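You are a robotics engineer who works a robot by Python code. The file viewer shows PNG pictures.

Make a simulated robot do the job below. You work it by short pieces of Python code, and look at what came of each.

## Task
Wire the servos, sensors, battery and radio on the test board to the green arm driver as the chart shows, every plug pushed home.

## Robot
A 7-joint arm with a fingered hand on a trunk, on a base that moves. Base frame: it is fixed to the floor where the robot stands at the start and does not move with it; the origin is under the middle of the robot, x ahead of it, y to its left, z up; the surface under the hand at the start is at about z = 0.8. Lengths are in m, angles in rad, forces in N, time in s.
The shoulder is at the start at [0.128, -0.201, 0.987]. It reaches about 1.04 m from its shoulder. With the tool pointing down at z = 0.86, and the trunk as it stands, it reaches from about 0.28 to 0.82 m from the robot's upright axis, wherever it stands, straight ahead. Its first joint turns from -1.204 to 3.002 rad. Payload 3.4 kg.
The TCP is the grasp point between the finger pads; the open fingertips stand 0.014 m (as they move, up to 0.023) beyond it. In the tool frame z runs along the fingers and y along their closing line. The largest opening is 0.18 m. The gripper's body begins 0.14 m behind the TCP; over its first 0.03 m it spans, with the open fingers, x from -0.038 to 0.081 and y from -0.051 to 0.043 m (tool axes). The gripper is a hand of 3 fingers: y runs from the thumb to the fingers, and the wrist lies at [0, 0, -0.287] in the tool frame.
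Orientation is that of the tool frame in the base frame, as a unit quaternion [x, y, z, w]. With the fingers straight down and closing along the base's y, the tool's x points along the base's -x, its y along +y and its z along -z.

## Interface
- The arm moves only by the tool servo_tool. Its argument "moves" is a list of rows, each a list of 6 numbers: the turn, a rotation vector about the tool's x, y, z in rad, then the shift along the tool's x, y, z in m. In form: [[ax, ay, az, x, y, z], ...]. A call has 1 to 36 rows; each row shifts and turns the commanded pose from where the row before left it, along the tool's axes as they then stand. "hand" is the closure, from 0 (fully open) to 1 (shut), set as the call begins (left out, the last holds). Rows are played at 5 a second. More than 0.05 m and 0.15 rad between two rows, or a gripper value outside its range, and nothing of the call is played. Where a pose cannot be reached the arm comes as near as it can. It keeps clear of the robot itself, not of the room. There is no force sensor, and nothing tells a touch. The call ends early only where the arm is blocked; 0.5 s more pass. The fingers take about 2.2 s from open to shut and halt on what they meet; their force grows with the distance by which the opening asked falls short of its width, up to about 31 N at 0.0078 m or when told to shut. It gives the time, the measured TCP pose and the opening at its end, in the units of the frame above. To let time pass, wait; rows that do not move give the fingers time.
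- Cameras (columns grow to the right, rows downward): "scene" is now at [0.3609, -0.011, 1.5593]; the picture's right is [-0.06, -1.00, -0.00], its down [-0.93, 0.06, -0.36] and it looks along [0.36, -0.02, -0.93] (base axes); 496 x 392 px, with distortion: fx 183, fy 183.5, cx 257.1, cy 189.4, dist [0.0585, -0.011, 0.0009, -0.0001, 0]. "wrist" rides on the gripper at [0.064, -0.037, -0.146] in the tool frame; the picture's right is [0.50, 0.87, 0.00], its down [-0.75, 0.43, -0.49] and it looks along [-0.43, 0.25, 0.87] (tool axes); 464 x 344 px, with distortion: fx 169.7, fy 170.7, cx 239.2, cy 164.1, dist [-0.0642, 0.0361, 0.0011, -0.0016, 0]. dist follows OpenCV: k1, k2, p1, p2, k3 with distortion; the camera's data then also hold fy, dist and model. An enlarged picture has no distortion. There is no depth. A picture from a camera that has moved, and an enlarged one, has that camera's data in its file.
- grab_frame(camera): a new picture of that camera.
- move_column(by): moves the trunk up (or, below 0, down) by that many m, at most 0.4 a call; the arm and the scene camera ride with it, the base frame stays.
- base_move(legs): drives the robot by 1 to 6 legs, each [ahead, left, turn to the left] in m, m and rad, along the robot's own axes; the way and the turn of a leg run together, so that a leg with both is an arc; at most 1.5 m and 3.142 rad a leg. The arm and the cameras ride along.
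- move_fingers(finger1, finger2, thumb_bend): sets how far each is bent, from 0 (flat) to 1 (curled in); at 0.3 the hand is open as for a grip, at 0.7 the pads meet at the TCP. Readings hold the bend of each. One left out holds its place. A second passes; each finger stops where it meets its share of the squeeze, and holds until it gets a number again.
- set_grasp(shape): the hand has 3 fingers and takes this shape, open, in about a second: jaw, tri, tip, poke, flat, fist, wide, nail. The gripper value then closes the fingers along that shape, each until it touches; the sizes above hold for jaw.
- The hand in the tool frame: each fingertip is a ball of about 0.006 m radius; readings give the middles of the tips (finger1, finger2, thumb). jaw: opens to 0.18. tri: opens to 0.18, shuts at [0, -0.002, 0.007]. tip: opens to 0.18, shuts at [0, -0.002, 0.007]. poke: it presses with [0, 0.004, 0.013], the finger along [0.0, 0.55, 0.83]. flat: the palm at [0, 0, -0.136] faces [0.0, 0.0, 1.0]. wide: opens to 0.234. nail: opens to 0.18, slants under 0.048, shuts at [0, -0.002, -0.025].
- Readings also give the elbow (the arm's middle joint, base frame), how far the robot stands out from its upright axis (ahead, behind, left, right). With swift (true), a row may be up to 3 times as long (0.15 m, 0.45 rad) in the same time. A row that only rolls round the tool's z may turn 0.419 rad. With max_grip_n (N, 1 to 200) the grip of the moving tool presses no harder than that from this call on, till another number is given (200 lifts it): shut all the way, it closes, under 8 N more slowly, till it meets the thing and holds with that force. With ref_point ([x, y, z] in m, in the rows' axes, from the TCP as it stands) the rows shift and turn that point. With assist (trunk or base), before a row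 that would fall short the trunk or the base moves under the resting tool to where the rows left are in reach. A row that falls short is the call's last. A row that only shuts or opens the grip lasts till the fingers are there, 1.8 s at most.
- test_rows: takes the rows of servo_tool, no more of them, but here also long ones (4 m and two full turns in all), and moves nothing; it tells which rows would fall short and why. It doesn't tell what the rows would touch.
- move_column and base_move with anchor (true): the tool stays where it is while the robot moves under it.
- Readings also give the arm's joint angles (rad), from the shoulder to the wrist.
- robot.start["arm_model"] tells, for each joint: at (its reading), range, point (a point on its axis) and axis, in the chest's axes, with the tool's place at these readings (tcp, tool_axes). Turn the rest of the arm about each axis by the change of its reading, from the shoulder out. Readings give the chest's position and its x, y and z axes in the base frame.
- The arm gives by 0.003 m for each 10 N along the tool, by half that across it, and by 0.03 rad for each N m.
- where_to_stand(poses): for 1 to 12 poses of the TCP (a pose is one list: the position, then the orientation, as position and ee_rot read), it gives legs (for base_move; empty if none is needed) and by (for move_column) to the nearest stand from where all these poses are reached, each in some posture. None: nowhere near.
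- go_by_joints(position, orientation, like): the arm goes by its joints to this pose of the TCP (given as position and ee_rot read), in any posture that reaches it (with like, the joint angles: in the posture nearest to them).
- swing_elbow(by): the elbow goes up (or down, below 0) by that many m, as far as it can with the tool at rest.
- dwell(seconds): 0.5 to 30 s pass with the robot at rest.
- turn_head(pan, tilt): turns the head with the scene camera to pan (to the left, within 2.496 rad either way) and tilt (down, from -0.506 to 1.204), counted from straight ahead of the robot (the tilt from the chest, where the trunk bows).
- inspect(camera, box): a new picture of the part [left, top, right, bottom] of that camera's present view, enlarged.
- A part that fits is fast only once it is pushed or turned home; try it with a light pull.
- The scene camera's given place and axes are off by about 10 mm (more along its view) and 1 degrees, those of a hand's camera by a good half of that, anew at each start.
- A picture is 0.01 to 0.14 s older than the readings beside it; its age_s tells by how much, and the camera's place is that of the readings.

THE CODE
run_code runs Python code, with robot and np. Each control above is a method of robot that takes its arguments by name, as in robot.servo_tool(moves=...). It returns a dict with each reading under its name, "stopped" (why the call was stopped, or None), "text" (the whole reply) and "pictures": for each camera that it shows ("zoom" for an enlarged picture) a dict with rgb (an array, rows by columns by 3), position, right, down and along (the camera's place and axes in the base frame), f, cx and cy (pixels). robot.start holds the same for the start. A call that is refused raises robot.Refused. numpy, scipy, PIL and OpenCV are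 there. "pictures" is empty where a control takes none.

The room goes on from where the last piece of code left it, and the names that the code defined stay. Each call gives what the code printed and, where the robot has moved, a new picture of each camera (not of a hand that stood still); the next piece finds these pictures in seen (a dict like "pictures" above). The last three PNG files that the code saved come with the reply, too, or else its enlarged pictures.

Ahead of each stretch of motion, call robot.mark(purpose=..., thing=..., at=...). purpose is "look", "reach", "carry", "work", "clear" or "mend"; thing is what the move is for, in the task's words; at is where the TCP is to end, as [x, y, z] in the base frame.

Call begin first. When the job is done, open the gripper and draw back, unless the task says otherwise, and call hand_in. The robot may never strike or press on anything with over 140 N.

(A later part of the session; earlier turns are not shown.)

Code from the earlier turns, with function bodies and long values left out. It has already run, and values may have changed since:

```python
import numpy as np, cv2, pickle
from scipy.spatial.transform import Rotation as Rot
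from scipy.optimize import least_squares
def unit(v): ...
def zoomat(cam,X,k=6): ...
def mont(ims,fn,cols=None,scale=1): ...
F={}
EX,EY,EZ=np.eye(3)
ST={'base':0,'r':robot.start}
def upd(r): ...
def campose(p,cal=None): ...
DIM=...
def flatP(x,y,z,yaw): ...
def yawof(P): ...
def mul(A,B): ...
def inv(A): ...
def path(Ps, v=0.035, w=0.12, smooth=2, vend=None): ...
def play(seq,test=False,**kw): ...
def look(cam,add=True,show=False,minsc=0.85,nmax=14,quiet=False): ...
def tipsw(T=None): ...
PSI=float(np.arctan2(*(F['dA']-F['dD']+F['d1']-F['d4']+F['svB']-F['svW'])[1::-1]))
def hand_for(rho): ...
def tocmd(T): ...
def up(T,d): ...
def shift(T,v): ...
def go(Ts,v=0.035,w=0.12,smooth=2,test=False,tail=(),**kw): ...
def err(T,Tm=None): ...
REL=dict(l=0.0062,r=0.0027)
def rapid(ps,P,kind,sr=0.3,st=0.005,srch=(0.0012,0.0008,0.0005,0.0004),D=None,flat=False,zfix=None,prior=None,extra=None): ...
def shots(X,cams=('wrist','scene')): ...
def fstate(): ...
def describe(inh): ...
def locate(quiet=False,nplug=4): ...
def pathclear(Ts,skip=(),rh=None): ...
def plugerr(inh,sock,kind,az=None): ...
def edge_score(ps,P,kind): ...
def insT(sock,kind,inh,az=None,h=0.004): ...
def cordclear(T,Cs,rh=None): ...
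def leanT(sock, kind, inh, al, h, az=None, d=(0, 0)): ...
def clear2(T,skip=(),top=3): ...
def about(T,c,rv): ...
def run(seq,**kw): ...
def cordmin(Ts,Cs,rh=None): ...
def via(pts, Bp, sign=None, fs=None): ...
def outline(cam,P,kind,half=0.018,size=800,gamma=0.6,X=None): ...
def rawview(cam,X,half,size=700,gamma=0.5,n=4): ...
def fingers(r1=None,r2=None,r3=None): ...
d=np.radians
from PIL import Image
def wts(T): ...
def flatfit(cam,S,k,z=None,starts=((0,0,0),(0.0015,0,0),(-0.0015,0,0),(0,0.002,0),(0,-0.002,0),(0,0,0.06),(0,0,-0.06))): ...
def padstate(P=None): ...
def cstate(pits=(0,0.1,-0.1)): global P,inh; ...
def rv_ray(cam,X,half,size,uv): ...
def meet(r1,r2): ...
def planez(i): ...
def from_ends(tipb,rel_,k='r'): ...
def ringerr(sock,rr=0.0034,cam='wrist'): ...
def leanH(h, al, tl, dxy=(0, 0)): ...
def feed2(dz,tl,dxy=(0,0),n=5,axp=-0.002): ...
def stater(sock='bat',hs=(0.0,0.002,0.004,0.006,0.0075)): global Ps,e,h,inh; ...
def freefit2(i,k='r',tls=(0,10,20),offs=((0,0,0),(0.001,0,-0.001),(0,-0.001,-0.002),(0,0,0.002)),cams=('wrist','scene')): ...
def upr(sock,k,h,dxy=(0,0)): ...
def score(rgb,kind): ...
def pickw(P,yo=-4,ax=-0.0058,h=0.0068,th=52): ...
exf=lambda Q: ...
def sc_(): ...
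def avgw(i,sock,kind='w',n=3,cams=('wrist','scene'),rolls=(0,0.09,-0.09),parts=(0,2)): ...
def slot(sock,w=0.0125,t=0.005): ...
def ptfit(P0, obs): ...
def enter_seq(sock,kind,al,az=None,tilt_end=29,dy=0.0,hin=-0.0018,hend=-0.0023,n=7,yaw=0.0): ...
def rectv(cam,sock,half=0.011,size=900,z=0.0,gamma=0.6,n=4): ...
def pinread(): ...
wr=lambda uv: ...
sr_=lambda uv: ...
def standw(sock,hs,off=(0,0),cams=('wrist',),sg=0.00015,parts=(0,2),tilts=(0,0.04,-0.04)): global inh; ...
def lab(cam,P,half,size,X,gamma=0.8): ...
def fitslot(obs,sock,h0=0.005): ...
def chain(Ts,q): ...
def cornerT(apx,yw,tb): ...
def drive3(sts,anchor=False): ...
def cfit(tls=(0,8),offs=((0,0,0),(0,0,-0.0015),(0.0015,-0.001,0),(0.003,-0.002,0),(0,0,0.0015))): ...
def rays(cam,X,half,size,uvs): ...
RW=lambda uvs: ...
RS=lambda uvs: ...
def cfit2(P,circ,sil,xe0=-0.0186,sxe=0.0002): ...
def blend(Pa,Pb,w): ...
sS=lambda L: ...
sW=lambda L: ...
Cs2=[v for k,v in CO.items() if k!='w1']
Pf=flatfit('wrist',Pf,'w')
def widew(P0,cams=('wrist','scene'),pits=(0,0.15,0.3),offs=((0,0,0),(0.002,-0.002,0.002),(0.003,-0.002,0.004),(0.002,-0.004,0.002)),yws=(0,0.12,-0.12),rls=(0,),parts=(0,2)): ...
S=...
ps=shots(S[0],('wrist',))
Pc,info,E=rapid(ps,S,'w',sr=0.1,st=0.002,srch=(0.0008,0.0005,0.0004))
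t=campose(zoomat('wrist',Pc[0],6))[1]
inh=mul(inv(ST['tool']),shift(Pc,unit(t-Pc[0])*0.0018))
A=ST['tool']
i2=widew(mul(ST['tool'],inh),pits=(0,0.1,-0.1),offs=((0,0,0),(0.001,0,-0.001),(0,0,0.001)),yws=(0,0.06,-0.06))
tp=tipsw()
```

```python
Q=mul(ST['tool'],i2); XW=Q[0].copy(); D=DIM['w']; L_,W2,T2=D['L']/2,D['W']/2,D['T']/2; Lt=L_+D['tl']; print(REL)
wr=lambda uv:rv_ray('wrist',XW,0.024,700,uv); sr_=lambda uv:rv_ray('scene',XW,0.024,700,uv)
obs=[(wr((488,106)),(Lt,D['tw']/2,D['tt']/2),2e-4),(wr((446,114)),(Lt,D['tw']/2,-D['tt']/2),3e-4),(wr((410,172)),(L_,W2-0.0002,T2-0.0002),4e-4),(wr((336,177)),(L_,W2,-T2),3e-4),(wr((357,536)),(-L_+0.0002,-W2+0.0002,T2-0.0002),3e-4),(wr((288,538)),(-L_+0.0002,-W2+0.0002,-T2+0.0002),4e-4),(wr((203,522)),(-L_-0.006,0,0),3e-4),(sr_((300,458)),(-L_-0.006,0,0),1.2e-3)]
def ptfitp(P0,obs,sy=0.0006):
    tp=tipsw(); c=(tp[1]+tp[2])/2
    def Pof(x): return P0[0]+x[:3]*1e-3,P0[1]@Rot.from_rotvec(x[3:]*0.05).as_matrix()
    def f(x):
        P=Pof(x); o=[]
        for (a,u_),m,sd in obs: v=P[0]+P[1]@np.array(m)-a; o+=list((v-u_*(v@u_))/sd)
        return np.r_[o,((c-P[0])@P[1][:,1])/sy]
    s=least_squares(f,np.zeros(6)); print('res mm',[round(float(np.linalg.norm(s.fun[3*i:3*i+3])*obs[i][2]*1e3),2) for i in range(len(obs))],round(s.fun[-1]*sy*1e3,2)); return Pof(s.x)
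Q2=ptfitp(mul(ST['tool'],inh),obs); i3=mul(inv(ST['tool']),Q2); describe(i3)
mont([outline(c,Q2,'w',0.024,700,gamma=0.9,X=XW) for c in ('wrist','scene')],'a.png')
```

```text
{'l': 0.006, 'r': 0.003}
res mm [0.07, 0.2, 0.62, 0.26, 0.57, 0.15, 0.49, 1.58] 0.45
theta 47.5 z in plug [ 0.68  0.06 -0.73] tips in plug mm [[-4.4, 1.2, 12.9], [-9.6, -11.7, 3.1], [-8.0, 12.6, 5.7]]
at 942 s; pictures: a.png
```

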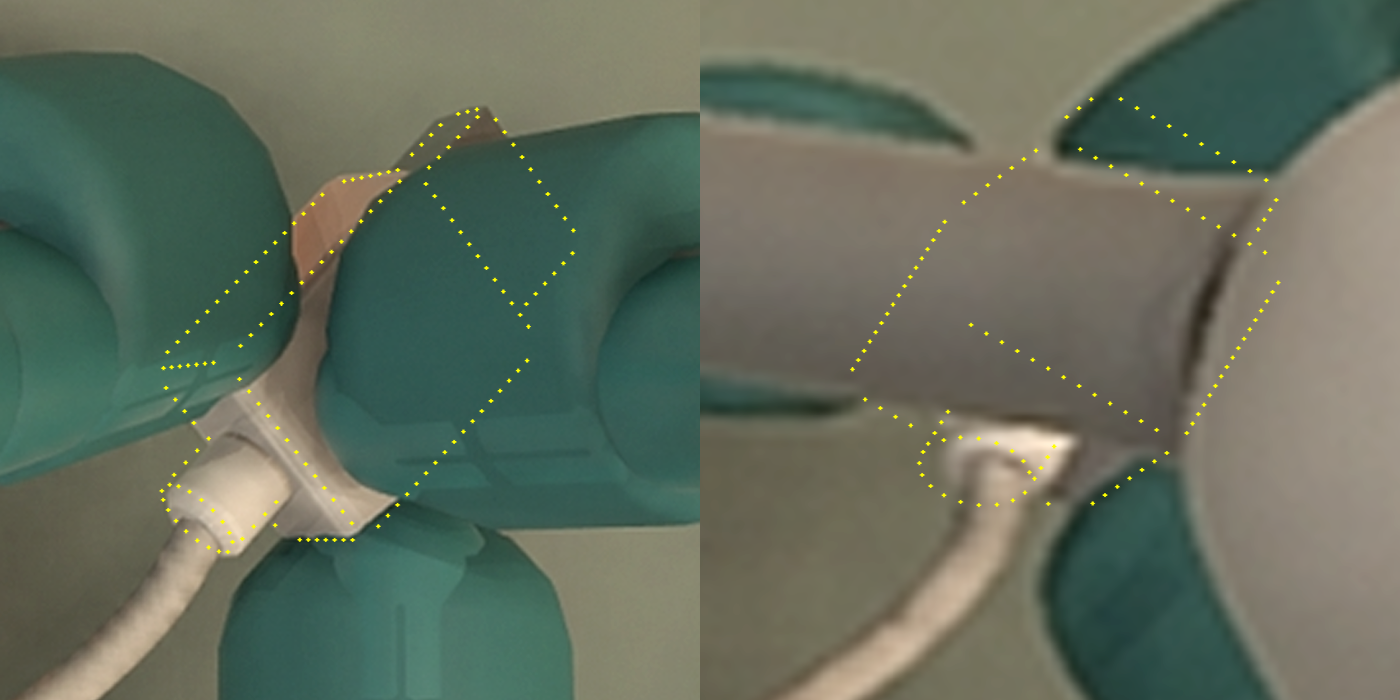

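```python
im0=rawview('wrist',XW,0.024,700,gamma=0.9,n=2); r=upd(robot.dwell(seconds=1.5)); fstate(); im1=rawview('wrist',XW,0.024,700,gamma=0.9,n=2)
g0,g1=[cv2.cvtColor(x,cv2.COLOR_RGB2GRAY) for x in (im0,im1)]
for name,(x,y) in dict(relief=(215,505),corner=(355,525),tip=(470,125),thumb=(270,170),f1=(345,260),f2=(470,520)).items():
    t_=g0[y-30:y+30,x-30:x+30]; m=cv2.matchTemplate(g1[y-70:y+70,x-70:x+70],t_,cv2.TM_CCOEFF_NORMED); k=np.unravel_index(m.argmax(),m.shape); print(name,(k[1]-40,k[0]-40),round(float(m.max()),2))
mont([im0,im1],'a.png')
```

```text
t 943.7 bend [0.72, 0.67, 0.66] rho [1.2, 15.0, 12.9] lat [0.6, -0.4, -0.0] z [3.3 6.4 7. ]
relief (np.int64(-10), np.int64(-5)) 0.98
corner (np.int64(-15), np.int64(2)) 0.85
tip (np.int64(-3), np.int64(5)) 0.98
thumb (np.int64(-1), np.int64(-1)) 1.0
f1 (np.int64(-12), np.int64(11)) 0.96
f2 (np.int64(-30), np.int64(18)) 0.6
at 944 s; pictures: scene, wrist, a.png
```

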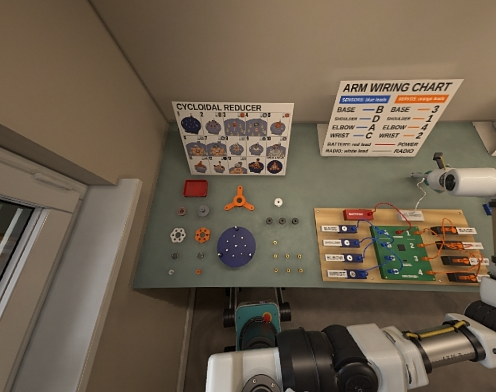

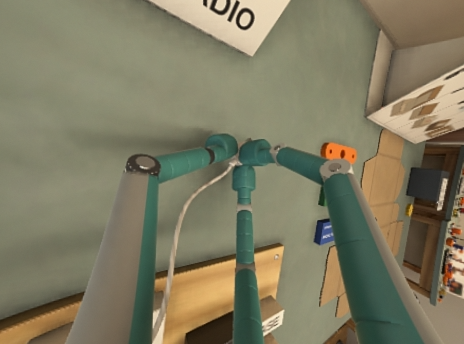

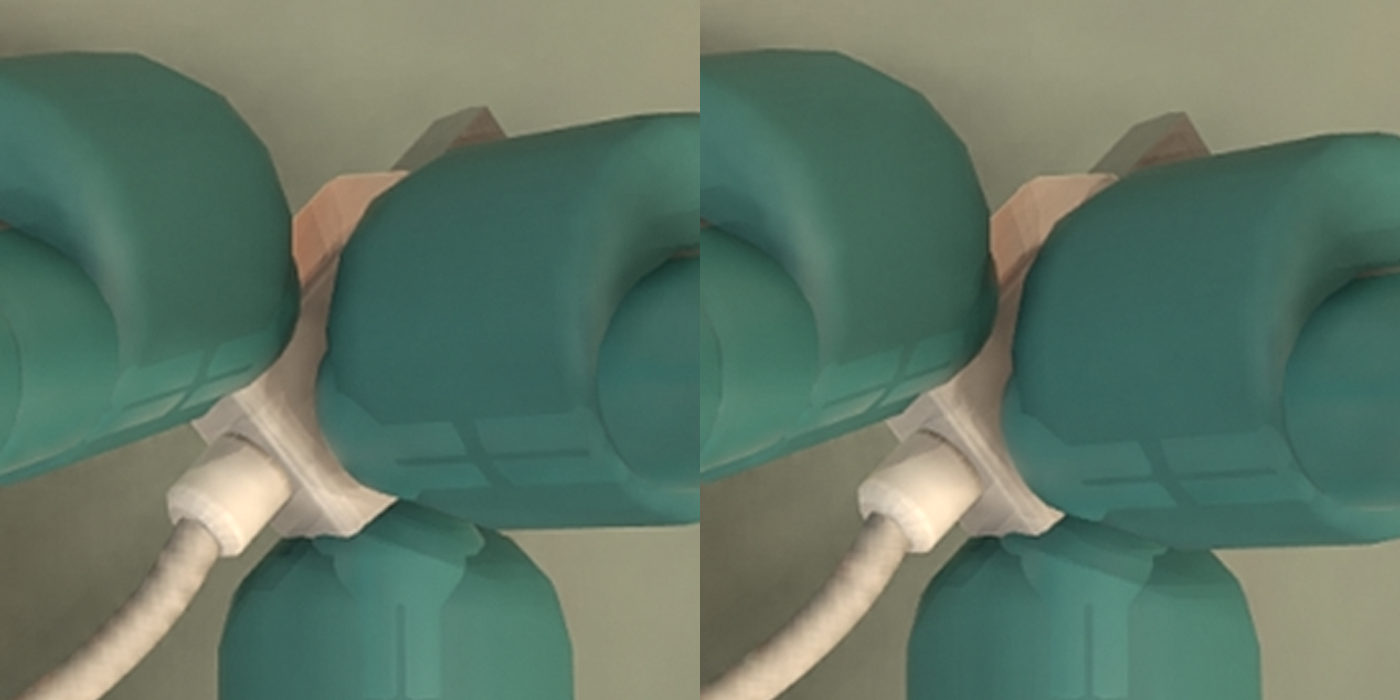

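```python
A=ST['tool']; C=ST['cmd']; robot.mark(purpose='mend',thing='set the slipping white plug down and grip it anew',at=[float(x) for x in A[0]-EZ*0.03])
Z0=ST['err'][0][2]; play([up(C,-0.012),up(C,-0.021),up(C,-0.026),up(C,-0.0285)]); print('give',round((ST['err'][0][2]-Z0)*1e3,1)); fstate()
play([up(C,-0.0285)],hand=hand_for(0.0185)); fstate(); locate(); look('scene',add=False,quiet=True)
S=flatP(Q2[0][0],Q2[0][1],0.804,yawof(Q2)); ST['parts']=(0,1,2); Pf=flatfit(('wrist',),S,'w',0.804,starts=((0,0,0),(0.002,0,0),(-0.002,0,0),(0,0.002,0),(0,-0.002,0),(0.002,-0.002,0),(-0.002,0.002,0),(0,0,0.08),(0,0,-0.08))); print(((tipsw()-Pf[0])@Pf[1]*1e3).round(1))
mont([outline(c,Pf,'w',0.026,650,gamma=0.9) for c in ('wrist','scene')],'a.png')
```

```text
rows 4 t 945.0 read-cmd mm [-8.7  0.2 -7.7] mrad [-3.  0. -6.] gap 0.0146 bend [0.72, 0.67, 0.66] elbow z 0.9949
give 0.5
t 945.0 bend [0.72, 0.67, 0.66] rho [1.2, 15.0, 12.9] lat [0.6, -0.4, -0.0] z [3.3 6.4 7. ]
rows 1 t 946.5 read-cmd mm [-8.5  0.1 -7.5] mrad [-3.  0. -6.] gap 0.0263 bend [0.65, 0.64, 0.64] elbow z 0.9949
t 946.5 bend [0.65, 0.64, 0.64] rho [18.1, 19.2, 18.1] lat [0.1, -1.2, 0.6] z [6.8 6.7 6.8]
locate 0 [] rms 0 sd [0. 0. 0.] vis-read mm [-0.1 -0.1 -0.2] mrad [ 1. -2. -2.]
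('wrist',) 0.804 [ 0.7048 -0.1392  0.804 ] -0.859 [130, 129, 129, 129, 129, 59, 51, 50, 50] [180]
[[  7.1   1.4  22.7]
 [-10.4 -19.2   6.2]
 [-16.5  13.4   6.4]]
at 947 s; pictures: scene, wrist, a.png
```

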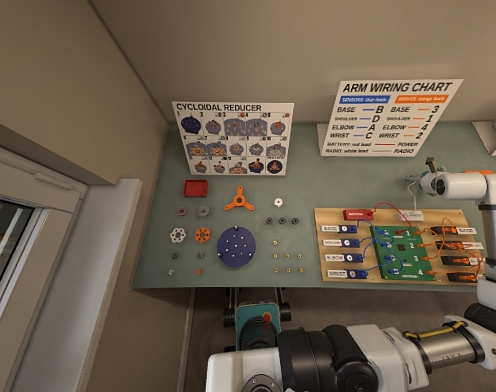

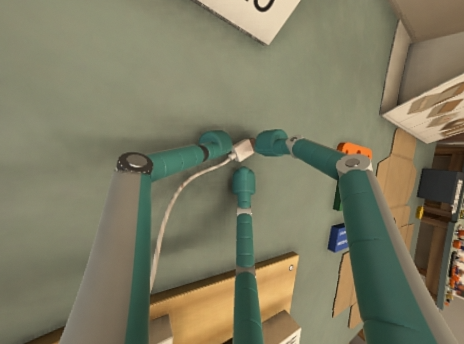

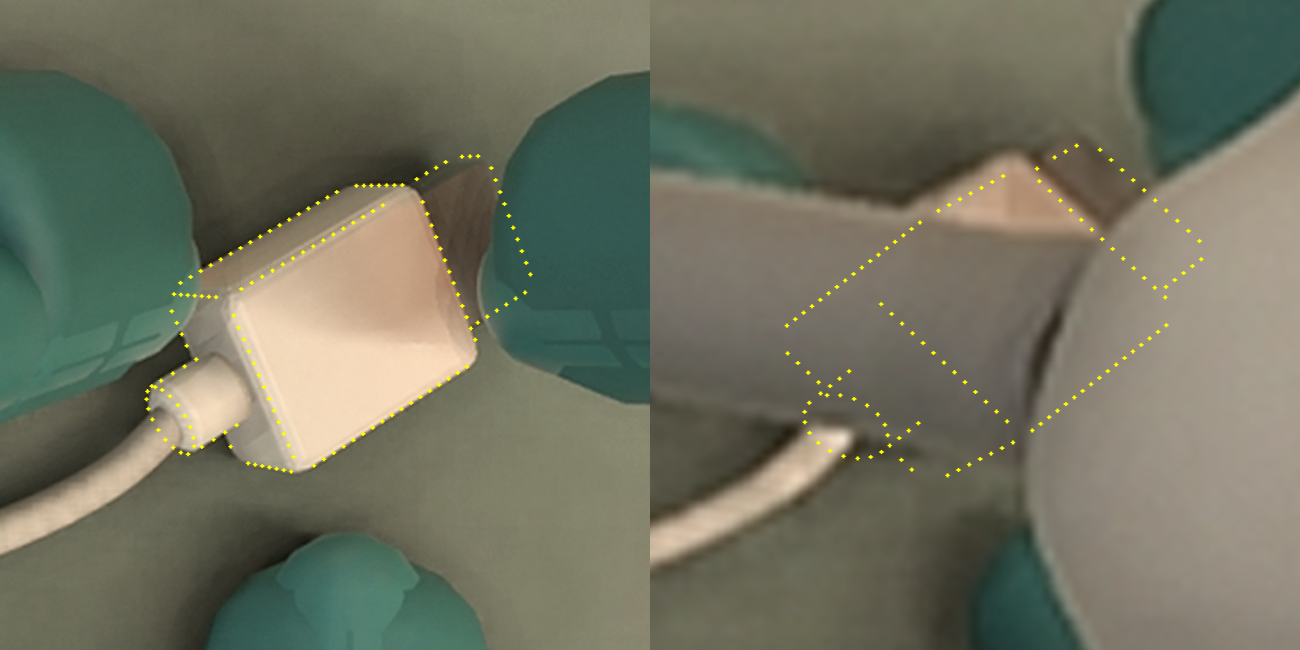

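```python
Pf=flatfit(('wrist',),Pf,'w',None,starts=((0,0,0),(0.001,0,0),(0,0.001,0))); tp=tipsw(); q=(tp-Pf[0])@Pf[1]; print((q*1e3).round(1))
A=ST['tool']; c=(tp[1]+tp[2])/2; az=np.arctan2(A[1][1,2],A[1][0,2]); T1=about(A,c,EZ*(yawof(Pf)-az)); T1=about(T1,c,Pf[1][:,1]*d(3)); print(np.degrees([az,yawof(Pf)]),np.degrees(np.arccos(-T1[1][2,2])))
tgt=Pf[0]+Pf[1]@np.array([-0.0052,0.0009,0.0038]); D=tgt-c; print((D@Pf[1]*1e3).round(1))
seq=[shift(about(about(A,c,EZ*(yawof(Pf)-az)*0.6),c,Pf[1][:,1]*d(1.5)),Pf[1]@((D@Pf[1])*[0.15,0.7,0])),shift(T1,Pf[1]@((D@Pf[1])*[0.6,1,0.0])),shift(T1,Pf[1]@((D@Pf[1])*[1,1,0.4])),shift(T1,D)]
print([((np.array(ST['r']['fingertips'])@T[1].T+T[0]-Pf[0])@Pf[1]*1e3).round(1)[1:].tolist() for T in seq]); t_=play([tocmd(T) for T in seq],test=True); print(t_)
if t_.startswith('every') and np.degrees(np.arccos(-T1[1][2,2]))<37:
    Z0=ST['err'][0][2]; run(seq); print('give',round((ST['err'][0][2]-Z0)*1e3,1)); locate(); look('scene',add=False,quiet=True); fstate()
    Pf=flatfit(('wrist',),Pf,'w',None); print(((tipsw()-Pf[0])@Pf[1]*1e3).round(1)); mont([outline(c_,Pf,'w',0.026,650,gamma=0.9) for c_ in ('wrist','scene')],'a.png')
```

```text
('wrist',) None [ 0.7047 -0.1394  0.8037] -0.867 [132, 131, 131] [168]
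[[  6.9   1.6  23. ]
 [-10.4 -19.1   6.5]
 [-16.8  13.4   6.7]]
[-37.7994 -49.6589] 35.02562053308117
[ 8.4  3.8 -2.8]
[[[-11.2, -16.8, 6.5], [-13.5, 16.3, 6.8]], [[-8.8, -15.7, 6.5], [-8.3, 17.5, 6.7]], [[-5.4, -15.7, 5.4], [-5.0, 17.5, 5.6]], [[-5.4, -15.7, 3.7], [-5.0, 17.5, 3.9]]]
every row is in reach
rows 4 t 947.7 read-cmd mm [-8.9 -0.1 -5.3] mrad [-4.  5. -6.] gap 0.0261 bend [0.64, 0.64, 0.64] elbow z 1.0142
give 2.3
locate 0 ['svlB', 'link'] rms 0.06 sd [1.25 0.68 0.94] vis-read mm [ 1.3  0.6 -1.6] mrad [-0. -0.  2.]
t 947.7 bend [0.64, 0.64, 0.64] rho [18.8, 19.2, 18.1] lat [0.8, -1.2, 0.6] z [6.7 6.7 6.8]
('wrist',) None [ 0.706  -0.1388  0.8032] -0.861 [152, 151, 151, 151, 151, 68, 53] [198]
[[ 17.2   0.1  20.9]
 [ -5.5 -16.    5.2]
 [ -5.   17.2   5.2]]
at 948 s; pictures: scene, wrist, a.png
```

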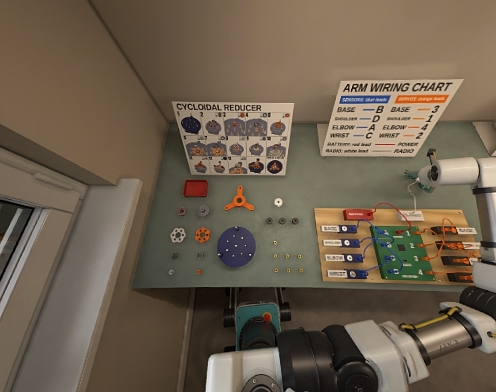

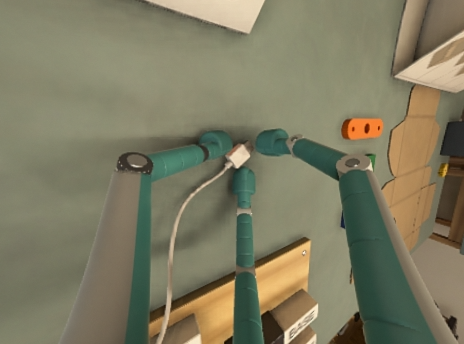

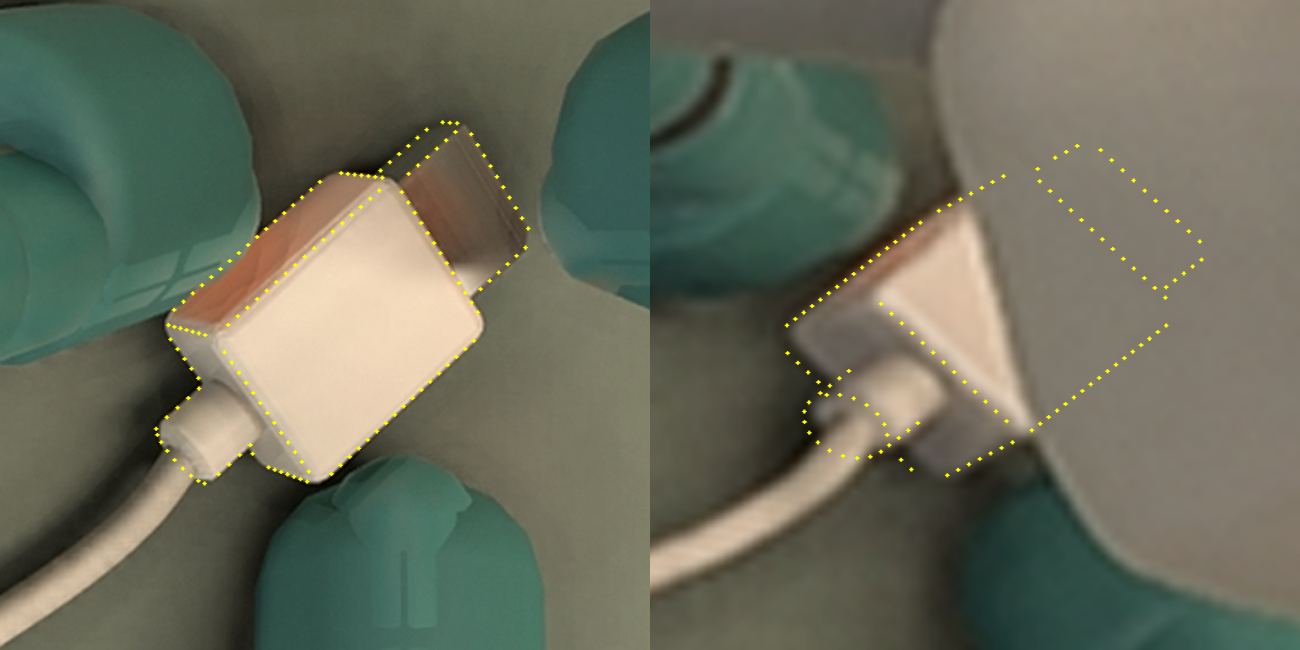

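```python
play([up(ST['cmd'],0.0008)],max_grip_n=8); fingers(None,0.0105,0.0105); print('give',round((ST['err'][0][2]-Z0)*1e3,1)); locate(); look('scene',add=False,quiet=True)
def fitw(P0,cams=('wrist',),starts=((0,0,0),(0.001,0,0),(0.002,0,0.001),(0.001,-0.001,0.001),(0.001,0.001,0)),rots=((0,0,0),(0,0.06,0),(0,0,0.06),(0,0,-0.06),(0.06,0,0),(-0.06,0,0)),parts=(0,1,2),sy=0.0004,show=True,y0=0.0):
    tp=tipsw(); c=(tp[1]+tp[2])/2; ps=shots(P0[0],cams); ST['parts']=parts; out=[]
    ex=lambda Q:np.full(16,((c-Q[0])@Q[1][:,1]-y0)/sy/4)
    for o in starts:
        for rv in rots:
            S=(P0[0]+P0[1]@np.array(o),P0[1]@Rot.from_rotvec(rv).as_matrix()); Pc,info,E=rapid(ps,S,'w',sr=0.2,st=0.004,srch=(0.0015,0.001,0.0007,0.0005,0.0004),extra=ex); out.append((edge_score(ps,Pc,'w'),Pc,info))
    out.sort(key=lambda a:-a[0]); print([(round(o[0]),((o[1][0]-P0[0])@P0[1]*1e3).round(1).tolist(),np.degrees(Rot.from_matrix(P0[1].T@o[1][1]).as_rotvec()).round().tolist()) for o in out[:4]],out[0][2]['n'])
    Q=out[0][1]; i=mul(inv(ST['tool']),Q); describe(i)
    if show: mont([outline(c_,Q,'w',0.024,700,gamma=0.9) for c_ in ('wrist','scene')],'a.png')
    return i
inh=fitw(Pf); tp=tipsw(); print('pinch',round(np.linalg.norm(tp[1]-tp[2])*1e3,1))
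```

```text
rows 1 t 948.0 read-cmd mm [-8.8 -0.1 -6.2] mrad [-5.  5. -4.] gap 0.0263 bend [0.64, 0.64, 0.64] elbow z 1.0142
read-cmd [-8.7 -0.3 -6. ] None
t 949.3 bend [0.64, 0.66, 0.67] rho [18.8, 15.1, 13.4] lat [0.8, 1.7, -0.6] z [6.7 8.9 6.9]
give 1.6
locate 0 ['svlB', 'link'] rms 0.06 sd [1.25 0.68 0.94] vis-read mm [ 1.3  0.6 -1.8] mrad [-0. -0.  0.]
[(113, [0.4, -0.6, 1.8], [6.0, 1.0, -4.0]), (113, [0.4, -0.6, 1.7], [6.0, 1.0, -4.0]), (113, [0.4, -0.6, 1.8], [6.0, 1.0, -4.0]), (113, [0.4, -0.6, 1.7], [6.0, 1.0, -4.0])] [155]
theta 53.7 z in plug [ 0.59 -0.04 -0.8 ] tips in plug mm [[16.5, 3.8, 19.2], [-3.9, -10.6, 2.2], [-5.1, 13.1, 2.6]]
pinch 23.7
at 949 s; pictures: scene, wrist, a.png
```

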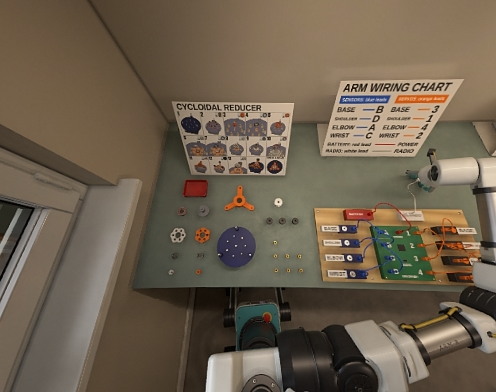

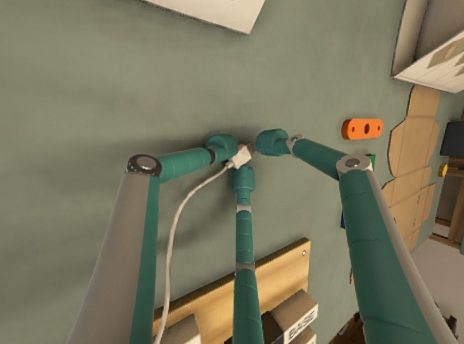

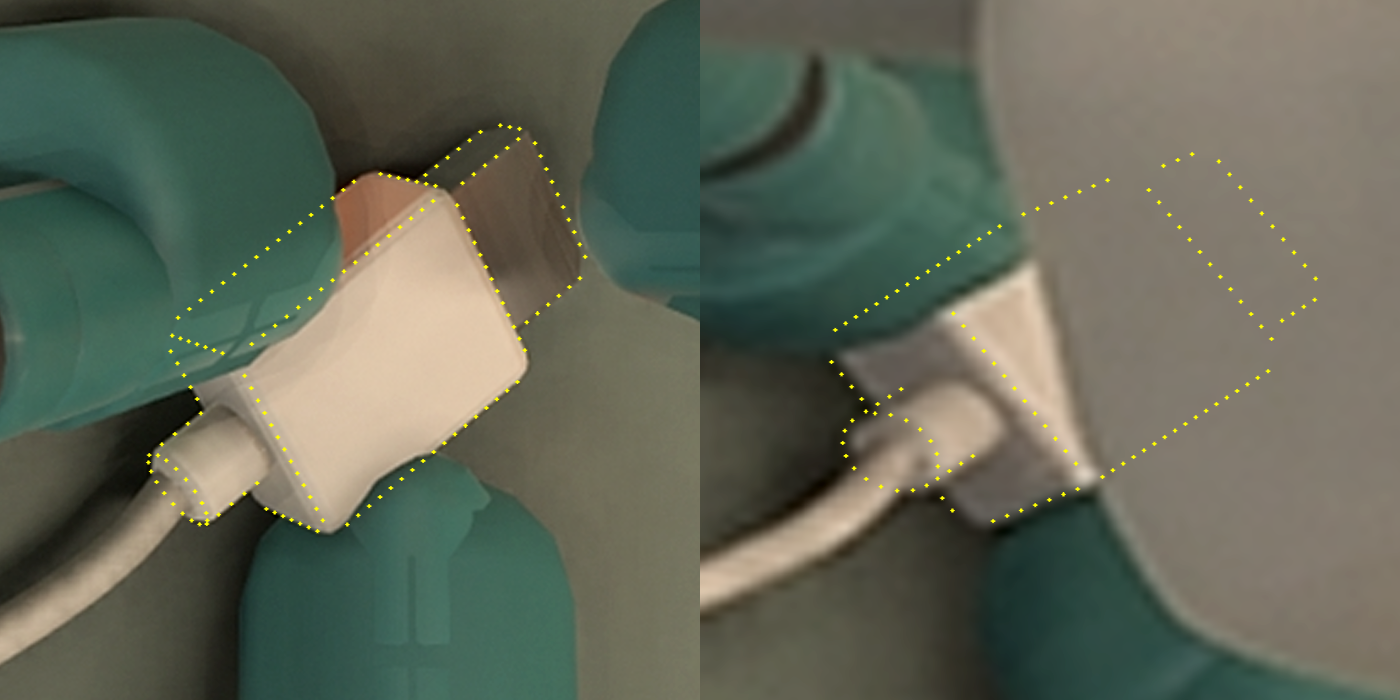

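```python
robot.mark(purpose='carry',thing='plug of the white lead to RADIO',at=[float(x) for x in leanT('dR','w',inh,d(15),0.003)[0]])
A=ST['tool']; go([up(A,0.007),shift(A,[-0.012,0.007,0.03])],v=0.009,w=0.06); fstate(); locate(); look('scene',add=False,quiet=True)
inh=fitw(mul(ST['tool'],inh),starts=((0,0,0),(0.001,0,-0.001),(0,0.001,0))); tp=tipsw(); print('pinch',round(np.linalg.norm(tp[1]-tp[2])*1e3,1))
AL=d(18); AZ=PSI; Bp=leanT('dR','w',inh,AL,0.008); P1=mul(Bp,inh)[0]; print(np.degrees(np.arccos(-Bp[1][2,2])),clear2(Bp))
Ts=via([(0.655,-0.115,0.875),(0.58,-0.075,0.935),(0.49,-0.035,0.955),(0.41,-0.015,0.93),(P1[0]+0.01,P1[1]-0.002,0.888)],Bp,sign=1,fs=[0.08,0.35,0.68,0.92,0.99])
print(cordmin(Ts,Cs2), pathclear(Ts)); t_=go(Ts,v=0.03,w=0.11,test=True); print(t_,len(path([ST['tool']]+Ts,0.03,0.11))); q=chain(Ts,np.array(ST['r']['joint angles']))
```

```text
rows 6 t 950.9 read-cmd mm [-7.4 -0.2 -7.6] mrad [-5.  5. -4.] gap 0.0138 bend [0.64, 0.66, 0.66] elbow z 1.0169
t 950.9 bend [0.64, 0.66, 0.66] rho [18.8, 15.1, 14.1] lat [0.8, 1.7, 0.5] z [6.7 8.9 7.7]
locate 0 ['radT', 'svlB', 'link', 'svlS'] rms 0.49 sd [0.74 0.64 0.52] vis-read mm [ 0.9  0.9 -0.2] mrad [-1. -1.  2.]
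[(113, [-0.7, 0.9, -1.1], [-0.0, 3.0, -1.0]), (113, [-0.7, 0.9, -1.1], [-0.0, 3.0, -1.0]), (113, [-0.7, 0.9, -1.2], [-0.0, 3.0, -1.0]), (113, [-0.7, 0.9, -1.1], [-0.0, 3.0, -1.0])] [158]
theta 50.5 z in plug [ 0.64 -0.02 -0.77] tips in plug mm [[16.0, 3.3, 21.2], [-3.0, -11.6, 3.1], [-4.0, 13.2, 3.1]]
pinch 24.8
32.4655622243642 [(10.6, 'driver', 'f1.47'), (23.1, 'driver', 'f2.0'), (25.0, 'driver', 'th.0')]
swing, roll [ 32. 124.]
(19.5, 'f2.21', 38) (((10.4, 'driver', 'f1.47'), 46), 47)
every row is in reach 24
[ 0.653 -0.115  0.89 ] [-0.58  1.62  1.36  1.46 -2.05  1.61 -1.03] 0.0 [ 0.21 -0.07  1.01]
[ 0.574 -0.078  0.948] [-0.4   1.49  1.47  1.64 -1.95  1.83 -0.5 ] 0.0 [ 0.17 -0.08  0.98]
[ 0.48  -0.04   0.965] [-0.31  1.31  1.61  1.82 -1.77  1.99  0.21] 0.0 [ 0.12 -0.09  0.94]
[ 0.398 -0.019  0.938] [-0.43  1.09  1.8   1.97 -1.57  2.    0.71] 0.0 [ 0.05 -0.08  0.89]
[ 0.36  -0.007  0.895] [-0.52  0.9   1.82  2.07 -1.5   1.9   0.8 ] 0.0 [-0.01 -0.05  0.86]
[ 0.35  -0.005  0.867] [-0.59  0.8   1.8   2.12 -1.49  1.8   0.78] 0.0 [-0.05 -0.04  0.85]
at 951 s; pictures: scene, wrist, a.png
```

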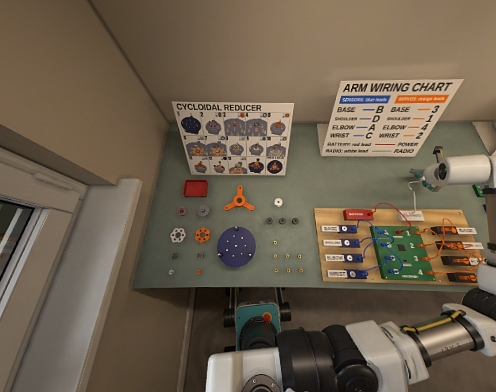

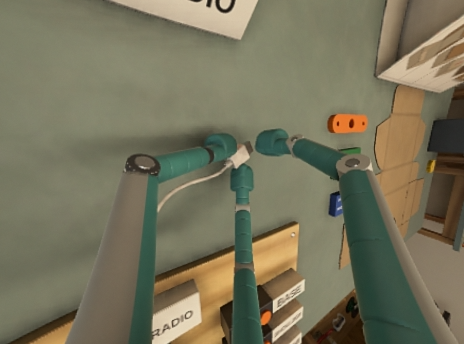

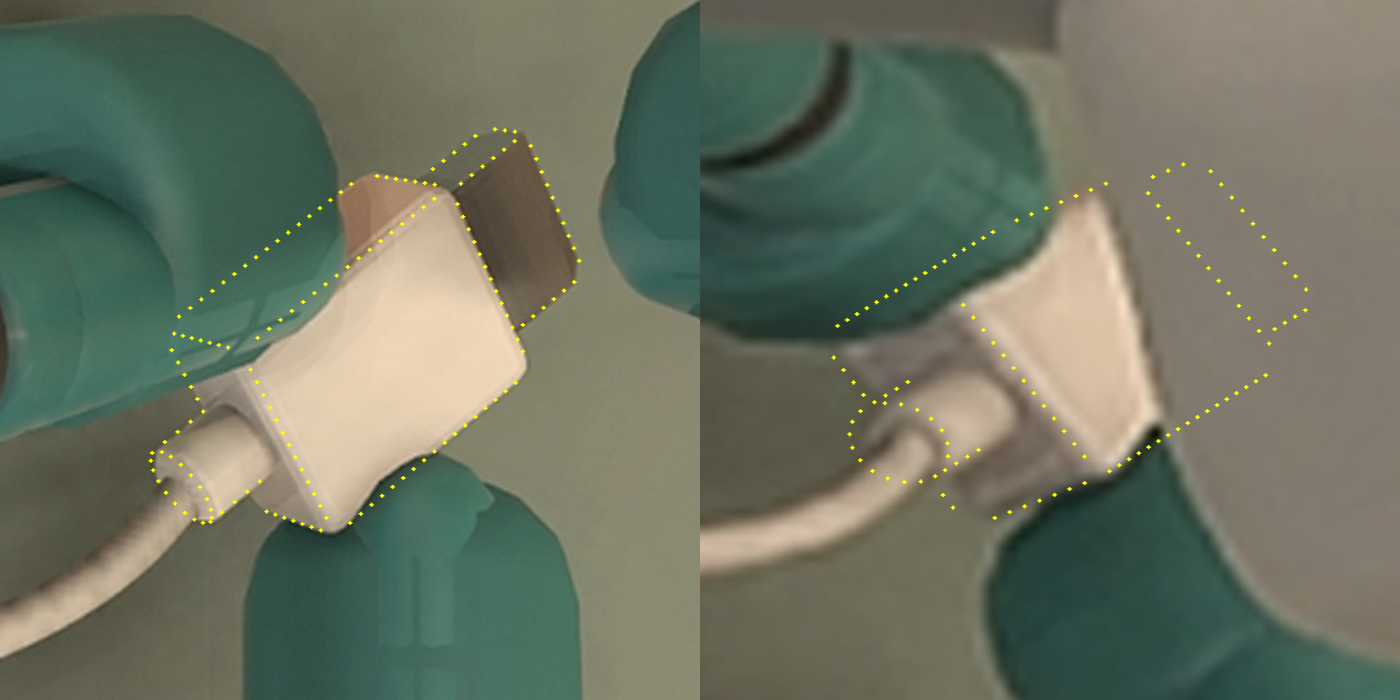

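```python
AL=d(21); Bp=leanT('dR','w',inh,AL,0.009); P1=mul(Bp,inh)[0]
Ts=via([(0.655,-0.115,0.875),(0.58,-0.075,0.93),(0.49,-0.035,0.948),(0.41,-0.015,0.925),(P1[0]+0.01,P1[1]-0.002,0.886)],Bp,sign=1,fs=[0.08,0.35,0.68,0.92,0.99])
print(cordmin(Ts,Cs2), pathclear(Ts)); t_=go(Ts,v=0.03,w=0.11,test=True); print(t_)
if t_.startswith('every'):
    go(Ts,v=0.03,w=0.11); fstate(); locate(); look('scene',add=False,quiet=True); err(Bp); print(ST['r']['joint angles'],ST['r']['elbow'],clear2(ST['tool']))
    i2=fitw(mul(ST['tool'],inh),starts=((0,0,0),(0.001,0,-0.001),(0,0.001,0)),rots=((0,0,0),(0,0.08,0),(0,-0.08,0),(0,0.16,0),(0,0,0.06),(0,0,-0.06),(0.06,0,0),(-0.06,0,0))); plugerr(i2,'dR','w')
```

```text
swing, roll [ 31. 124.]
(20.2, 'f2.22', 38) (((13.1, 'driver', 'f1.47'), 45), 46)
every row is in reach
rows 24 t 956.8 read-cmd mm [-7.5  2.  -6.4] mrad [-4.  8. -2.] gap 0.0138 bend [0.64, 0.66, 0.66] elbow z 0.8971
t 956.8 bend [0.64, 0.66, 0.66] rho [18.8, 15.5, 14.1] lat [0.8, 1.3, 0.5] z [6.7 8.  7.7]
locate 1 ['snlE', 'snlS'] rms 0.33 sd [0.58 0.56 1.12] vis-read mm [ 0.  -0.1 -1.6] mrad [ 1. -1.  1.]
tool-aim mm [-1.07  1.23 -0.24] mrad [-7.  5. -6.]
[-0.773, 0.819, 1.878, 2.119, -1.424, 1.74, 0.812] [-0.0666, -0.0438, 0.8971] [(13.3, 'driver', 'f1.47'), (24.4, 'driver', 'f2.0'), (25.2, 'cab_dC', 'f2.50')]
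[(98, [0.4, -0.1, -0.1], [1.0, -1.0, -1.0]), (98, [0.4, -0.2, -0.1], [0.0, -1.0, -1.0]), (98, [0.4, -0.1, -0.1], [0.0, -1.0, -1.0]), (98, [0.4, -0.1, -0.0], [0.0, -1.0, -1.0])] [140]
theta 51.7 z in plug [ 0.62 -0.03 -0.78] tips in plug mm [[16.0, 3.9, 20.9], [-3.7, -11.9, 4.2], [-4.5, 13.4, 3.1]]
dR tip off mm [-1.48  1.51] tip h 8.45 face h 16.67 tilt/yaw deg [ 0.2 22.5 -1.3]
at 957 s; pictures: scene, wrist, a.png
```

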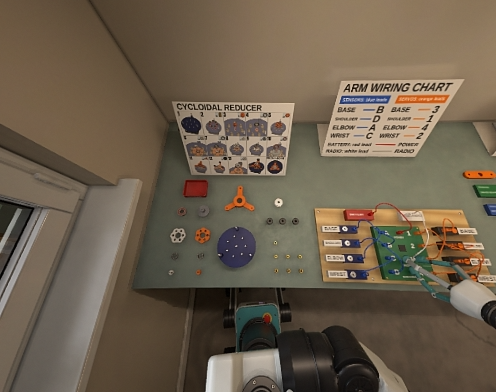

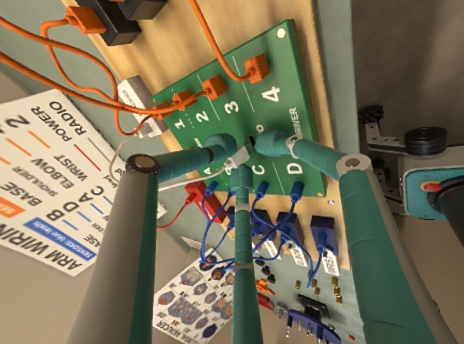

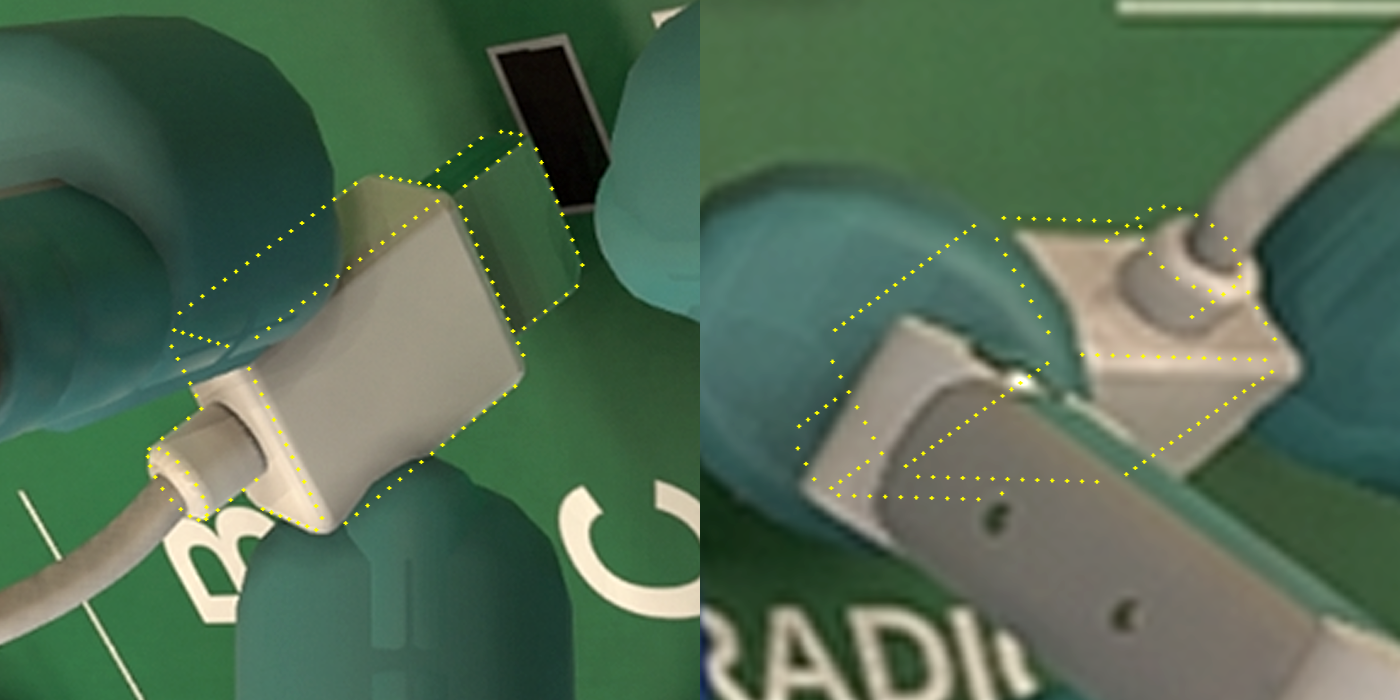

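```python
i3=fitw(mul(ST['tool'],i2),cams=('wrist','scene'),starts=((-0.0005,0.0007,0.0013),(-0.0007,0.001,0.002),(0,0,0)),rots=((0,0,0),(0,0.04,0),(0,-0.04,0),(0.04,0,0),(-0.04,0,0)),sy=0.003); plugerr(i3,'dR','w')
mont([rectv('wrist','dR',size=700,gamma=0.7),rawview('scene',F['dR']+[0,0,0.01],0.05,700,gamma=0.8,n=3)],'b.png')
```

```text
[(141, [-0.9, 0.7, 1.4], [-0.0, -0.0, 0.0]), (140, [-0.9, 0.7, 1.4], [0.0, -0.0, 0.0]), (139, [-0.9, 0.7, 1.4], [0.0, -0.0, 0.0]), (138, [-0.8, 0.7, 1.4], [0.0, -0.0, 0.0])] [140, 71]
theta 52.0 z in plug [ 0.62 -0.03 -0.79] tips in plug mm [[17.0, 3.1, 19.4], [-2.8, -12.6, 2.8], [-3.5, 12.7, 1.8]]
dR tip off mm [-2.52  0.76] tip h 9.84 face h 18.04 tilt/yaw deg [ 0.1 22.9 -1.2]
ray per mm up [0.66 0.5 ]
at 957 s; pictures: a.png, b.png
```

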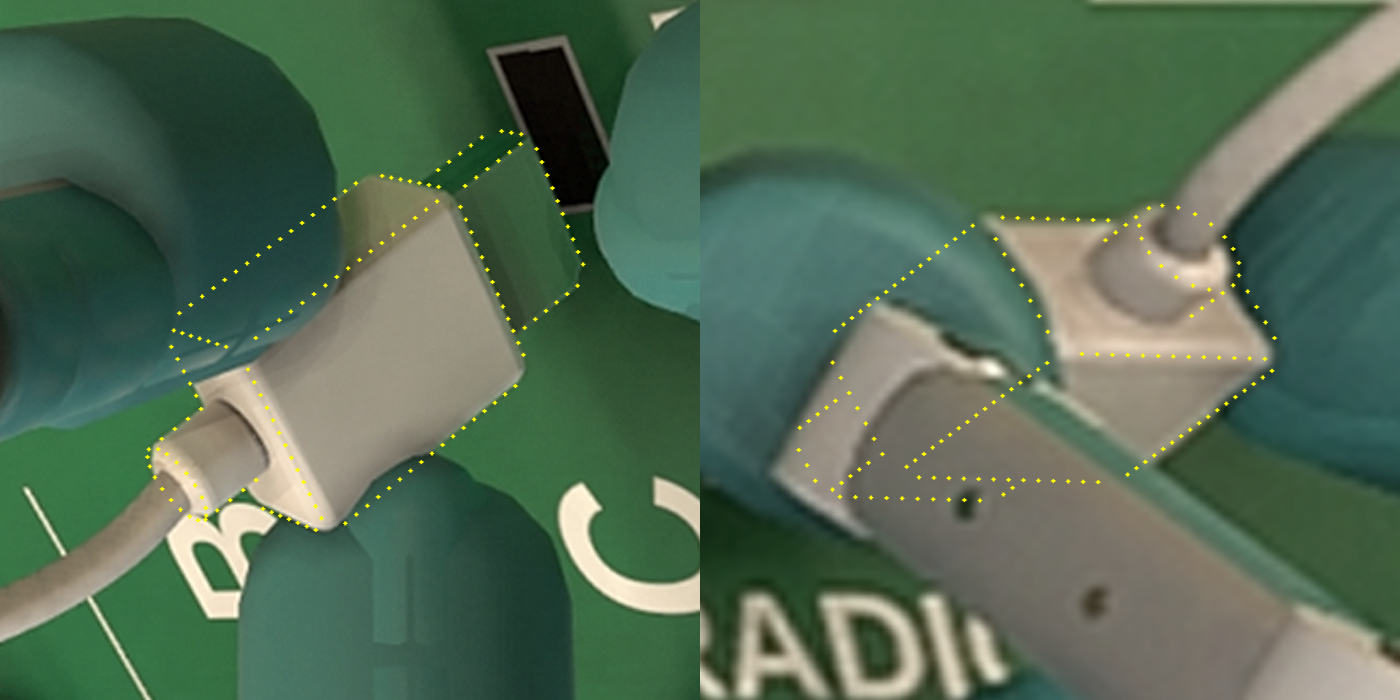

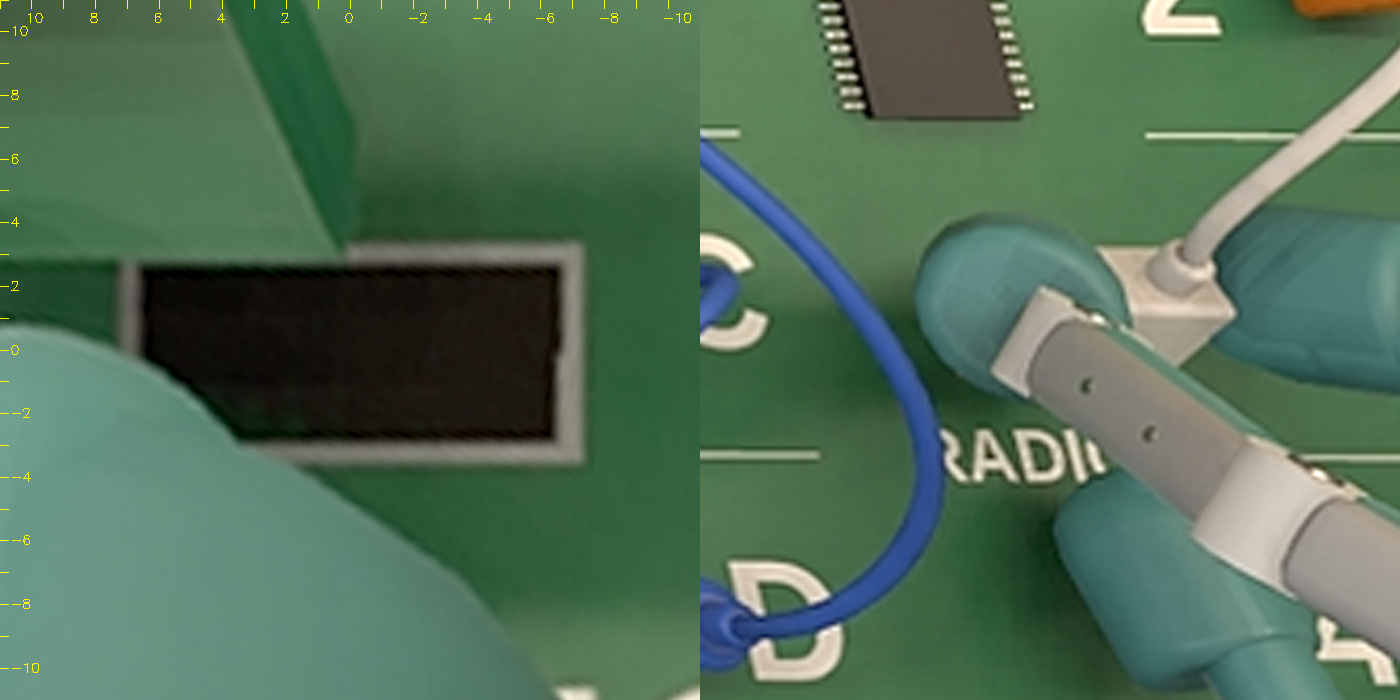

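```python
inh=i3; AL=d(21); T1=leanT('dR','w',inh,AL,0.0016,None,(-0.0002,0.0))
for te in (30,25):
    seq=enter_seq('dR','w',AL,tilt_end=te); print(te,[clear2(T,top=1) for T in (seq[3],seq[6],seq[-1])],cordclear(seq[-1],Cs2))
robot.mark(purpose='work',thing='push the white plug into RADIO',at=[float(x) for x in insT('dR','w',inh,None,h=0)[0]])
go([up(T1,0.003),T1],v=0.004,w=0.05,smooth=1); fstate(); locate(); look('scene',add=False,quiet=True); err(T1); plugerr(inh,'dR','w')
i3=fitw(mul(ST['tool'],inh),cams=('wrist','scene'),starts=((0,0,0),(-0.0005,0.0005,0.0008)),rots=((0,0,0),(0,0.04,0),(0,-0.04,0),(0.04,0,0),(-0.04,0,0)),sy=0.003); plugerr(i3,'dR','w'); print(clear2(ST['tool']))
Image.fromarray(rectv('wrist','dR',size=800,gamma=0.7)).save('b.png')
```

```text
30 [[(0.6, 'driver', 'f1.47')], [(1.7, 'driver', 'f1.47')], [(2.2, 'driver', 'f1.47')]] (np.float64(15.6), 'f2.22', np.float64(153.75))
25 [[(0.6, 'driver', 'f1.47')], [(2.9, 'driver', 'f1.0')], [(4.5, 'driver', 'f1.0')]] (np.float64(15.5), 'f2.23', np.float64(153.25))
rows 4 t 958.0 read-cmd mm [-7.8  1.3 -4.6] mrad [-1.  3. -1.] gap 0.0138 bend [0.64, 0.66, 0.66] elbow z 0.8843
t 958.0 bend [0.64, 0.66, 0.66] rho [18.8, 15.5, 14.1] lat [0.8, 1.3, 0.5] z [6.7 8.  7.7]
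locate 1 ['radT', 'snlE', 'batT', 'snlS'] rms 0.16 sd [0.27 0.29 0.53] vis-read mm [-0.2  0.8 -2.5] mrad [-1.  3.  2.]
tool-aim mm [-0.45  0.11  0.94] mrad [ 1. -2.  1.]
dR tip off mm [-0.6   0.18] tip h 2.55 face h 10.86 tilt/yaw deg [ 0.  20.9  0.1]
[(143, [0.2, -0.1, -0.3], [0.0, 0.0, -0.0]), (143, [0.1, -0.1, -0.2], [0.0, -0.0, 0.0]), (141, [0.2, -0.1, -0.2], [0.0, 0.0, 0.0]), (141, [0.2, -0.1, -0.3], [0.0, 0.0, -0.0])] [142, 67]
theta 51.7 z in plug [ 0.62 -0.03 -0.78] tips in plug mm [[16.6, 3.3, 19.8], [-3.0, -12.5, 3.2], [-3.8, 12.8, 2.0]]
dR tip off mm [-0.33  0.36] tip h 2.2 face h 10.53 tilt/yaw deg [ 0.1 20.6 -0.2]
[(4.9, 'driver', 'f1.47'), (17.3, 'driver', 'f2.0'), (18.4, 'driver', 'th.0')]
ray per mm up [0.73 0.57]
at 958 s; pictures: scene, wrist, a.png, b.png
```

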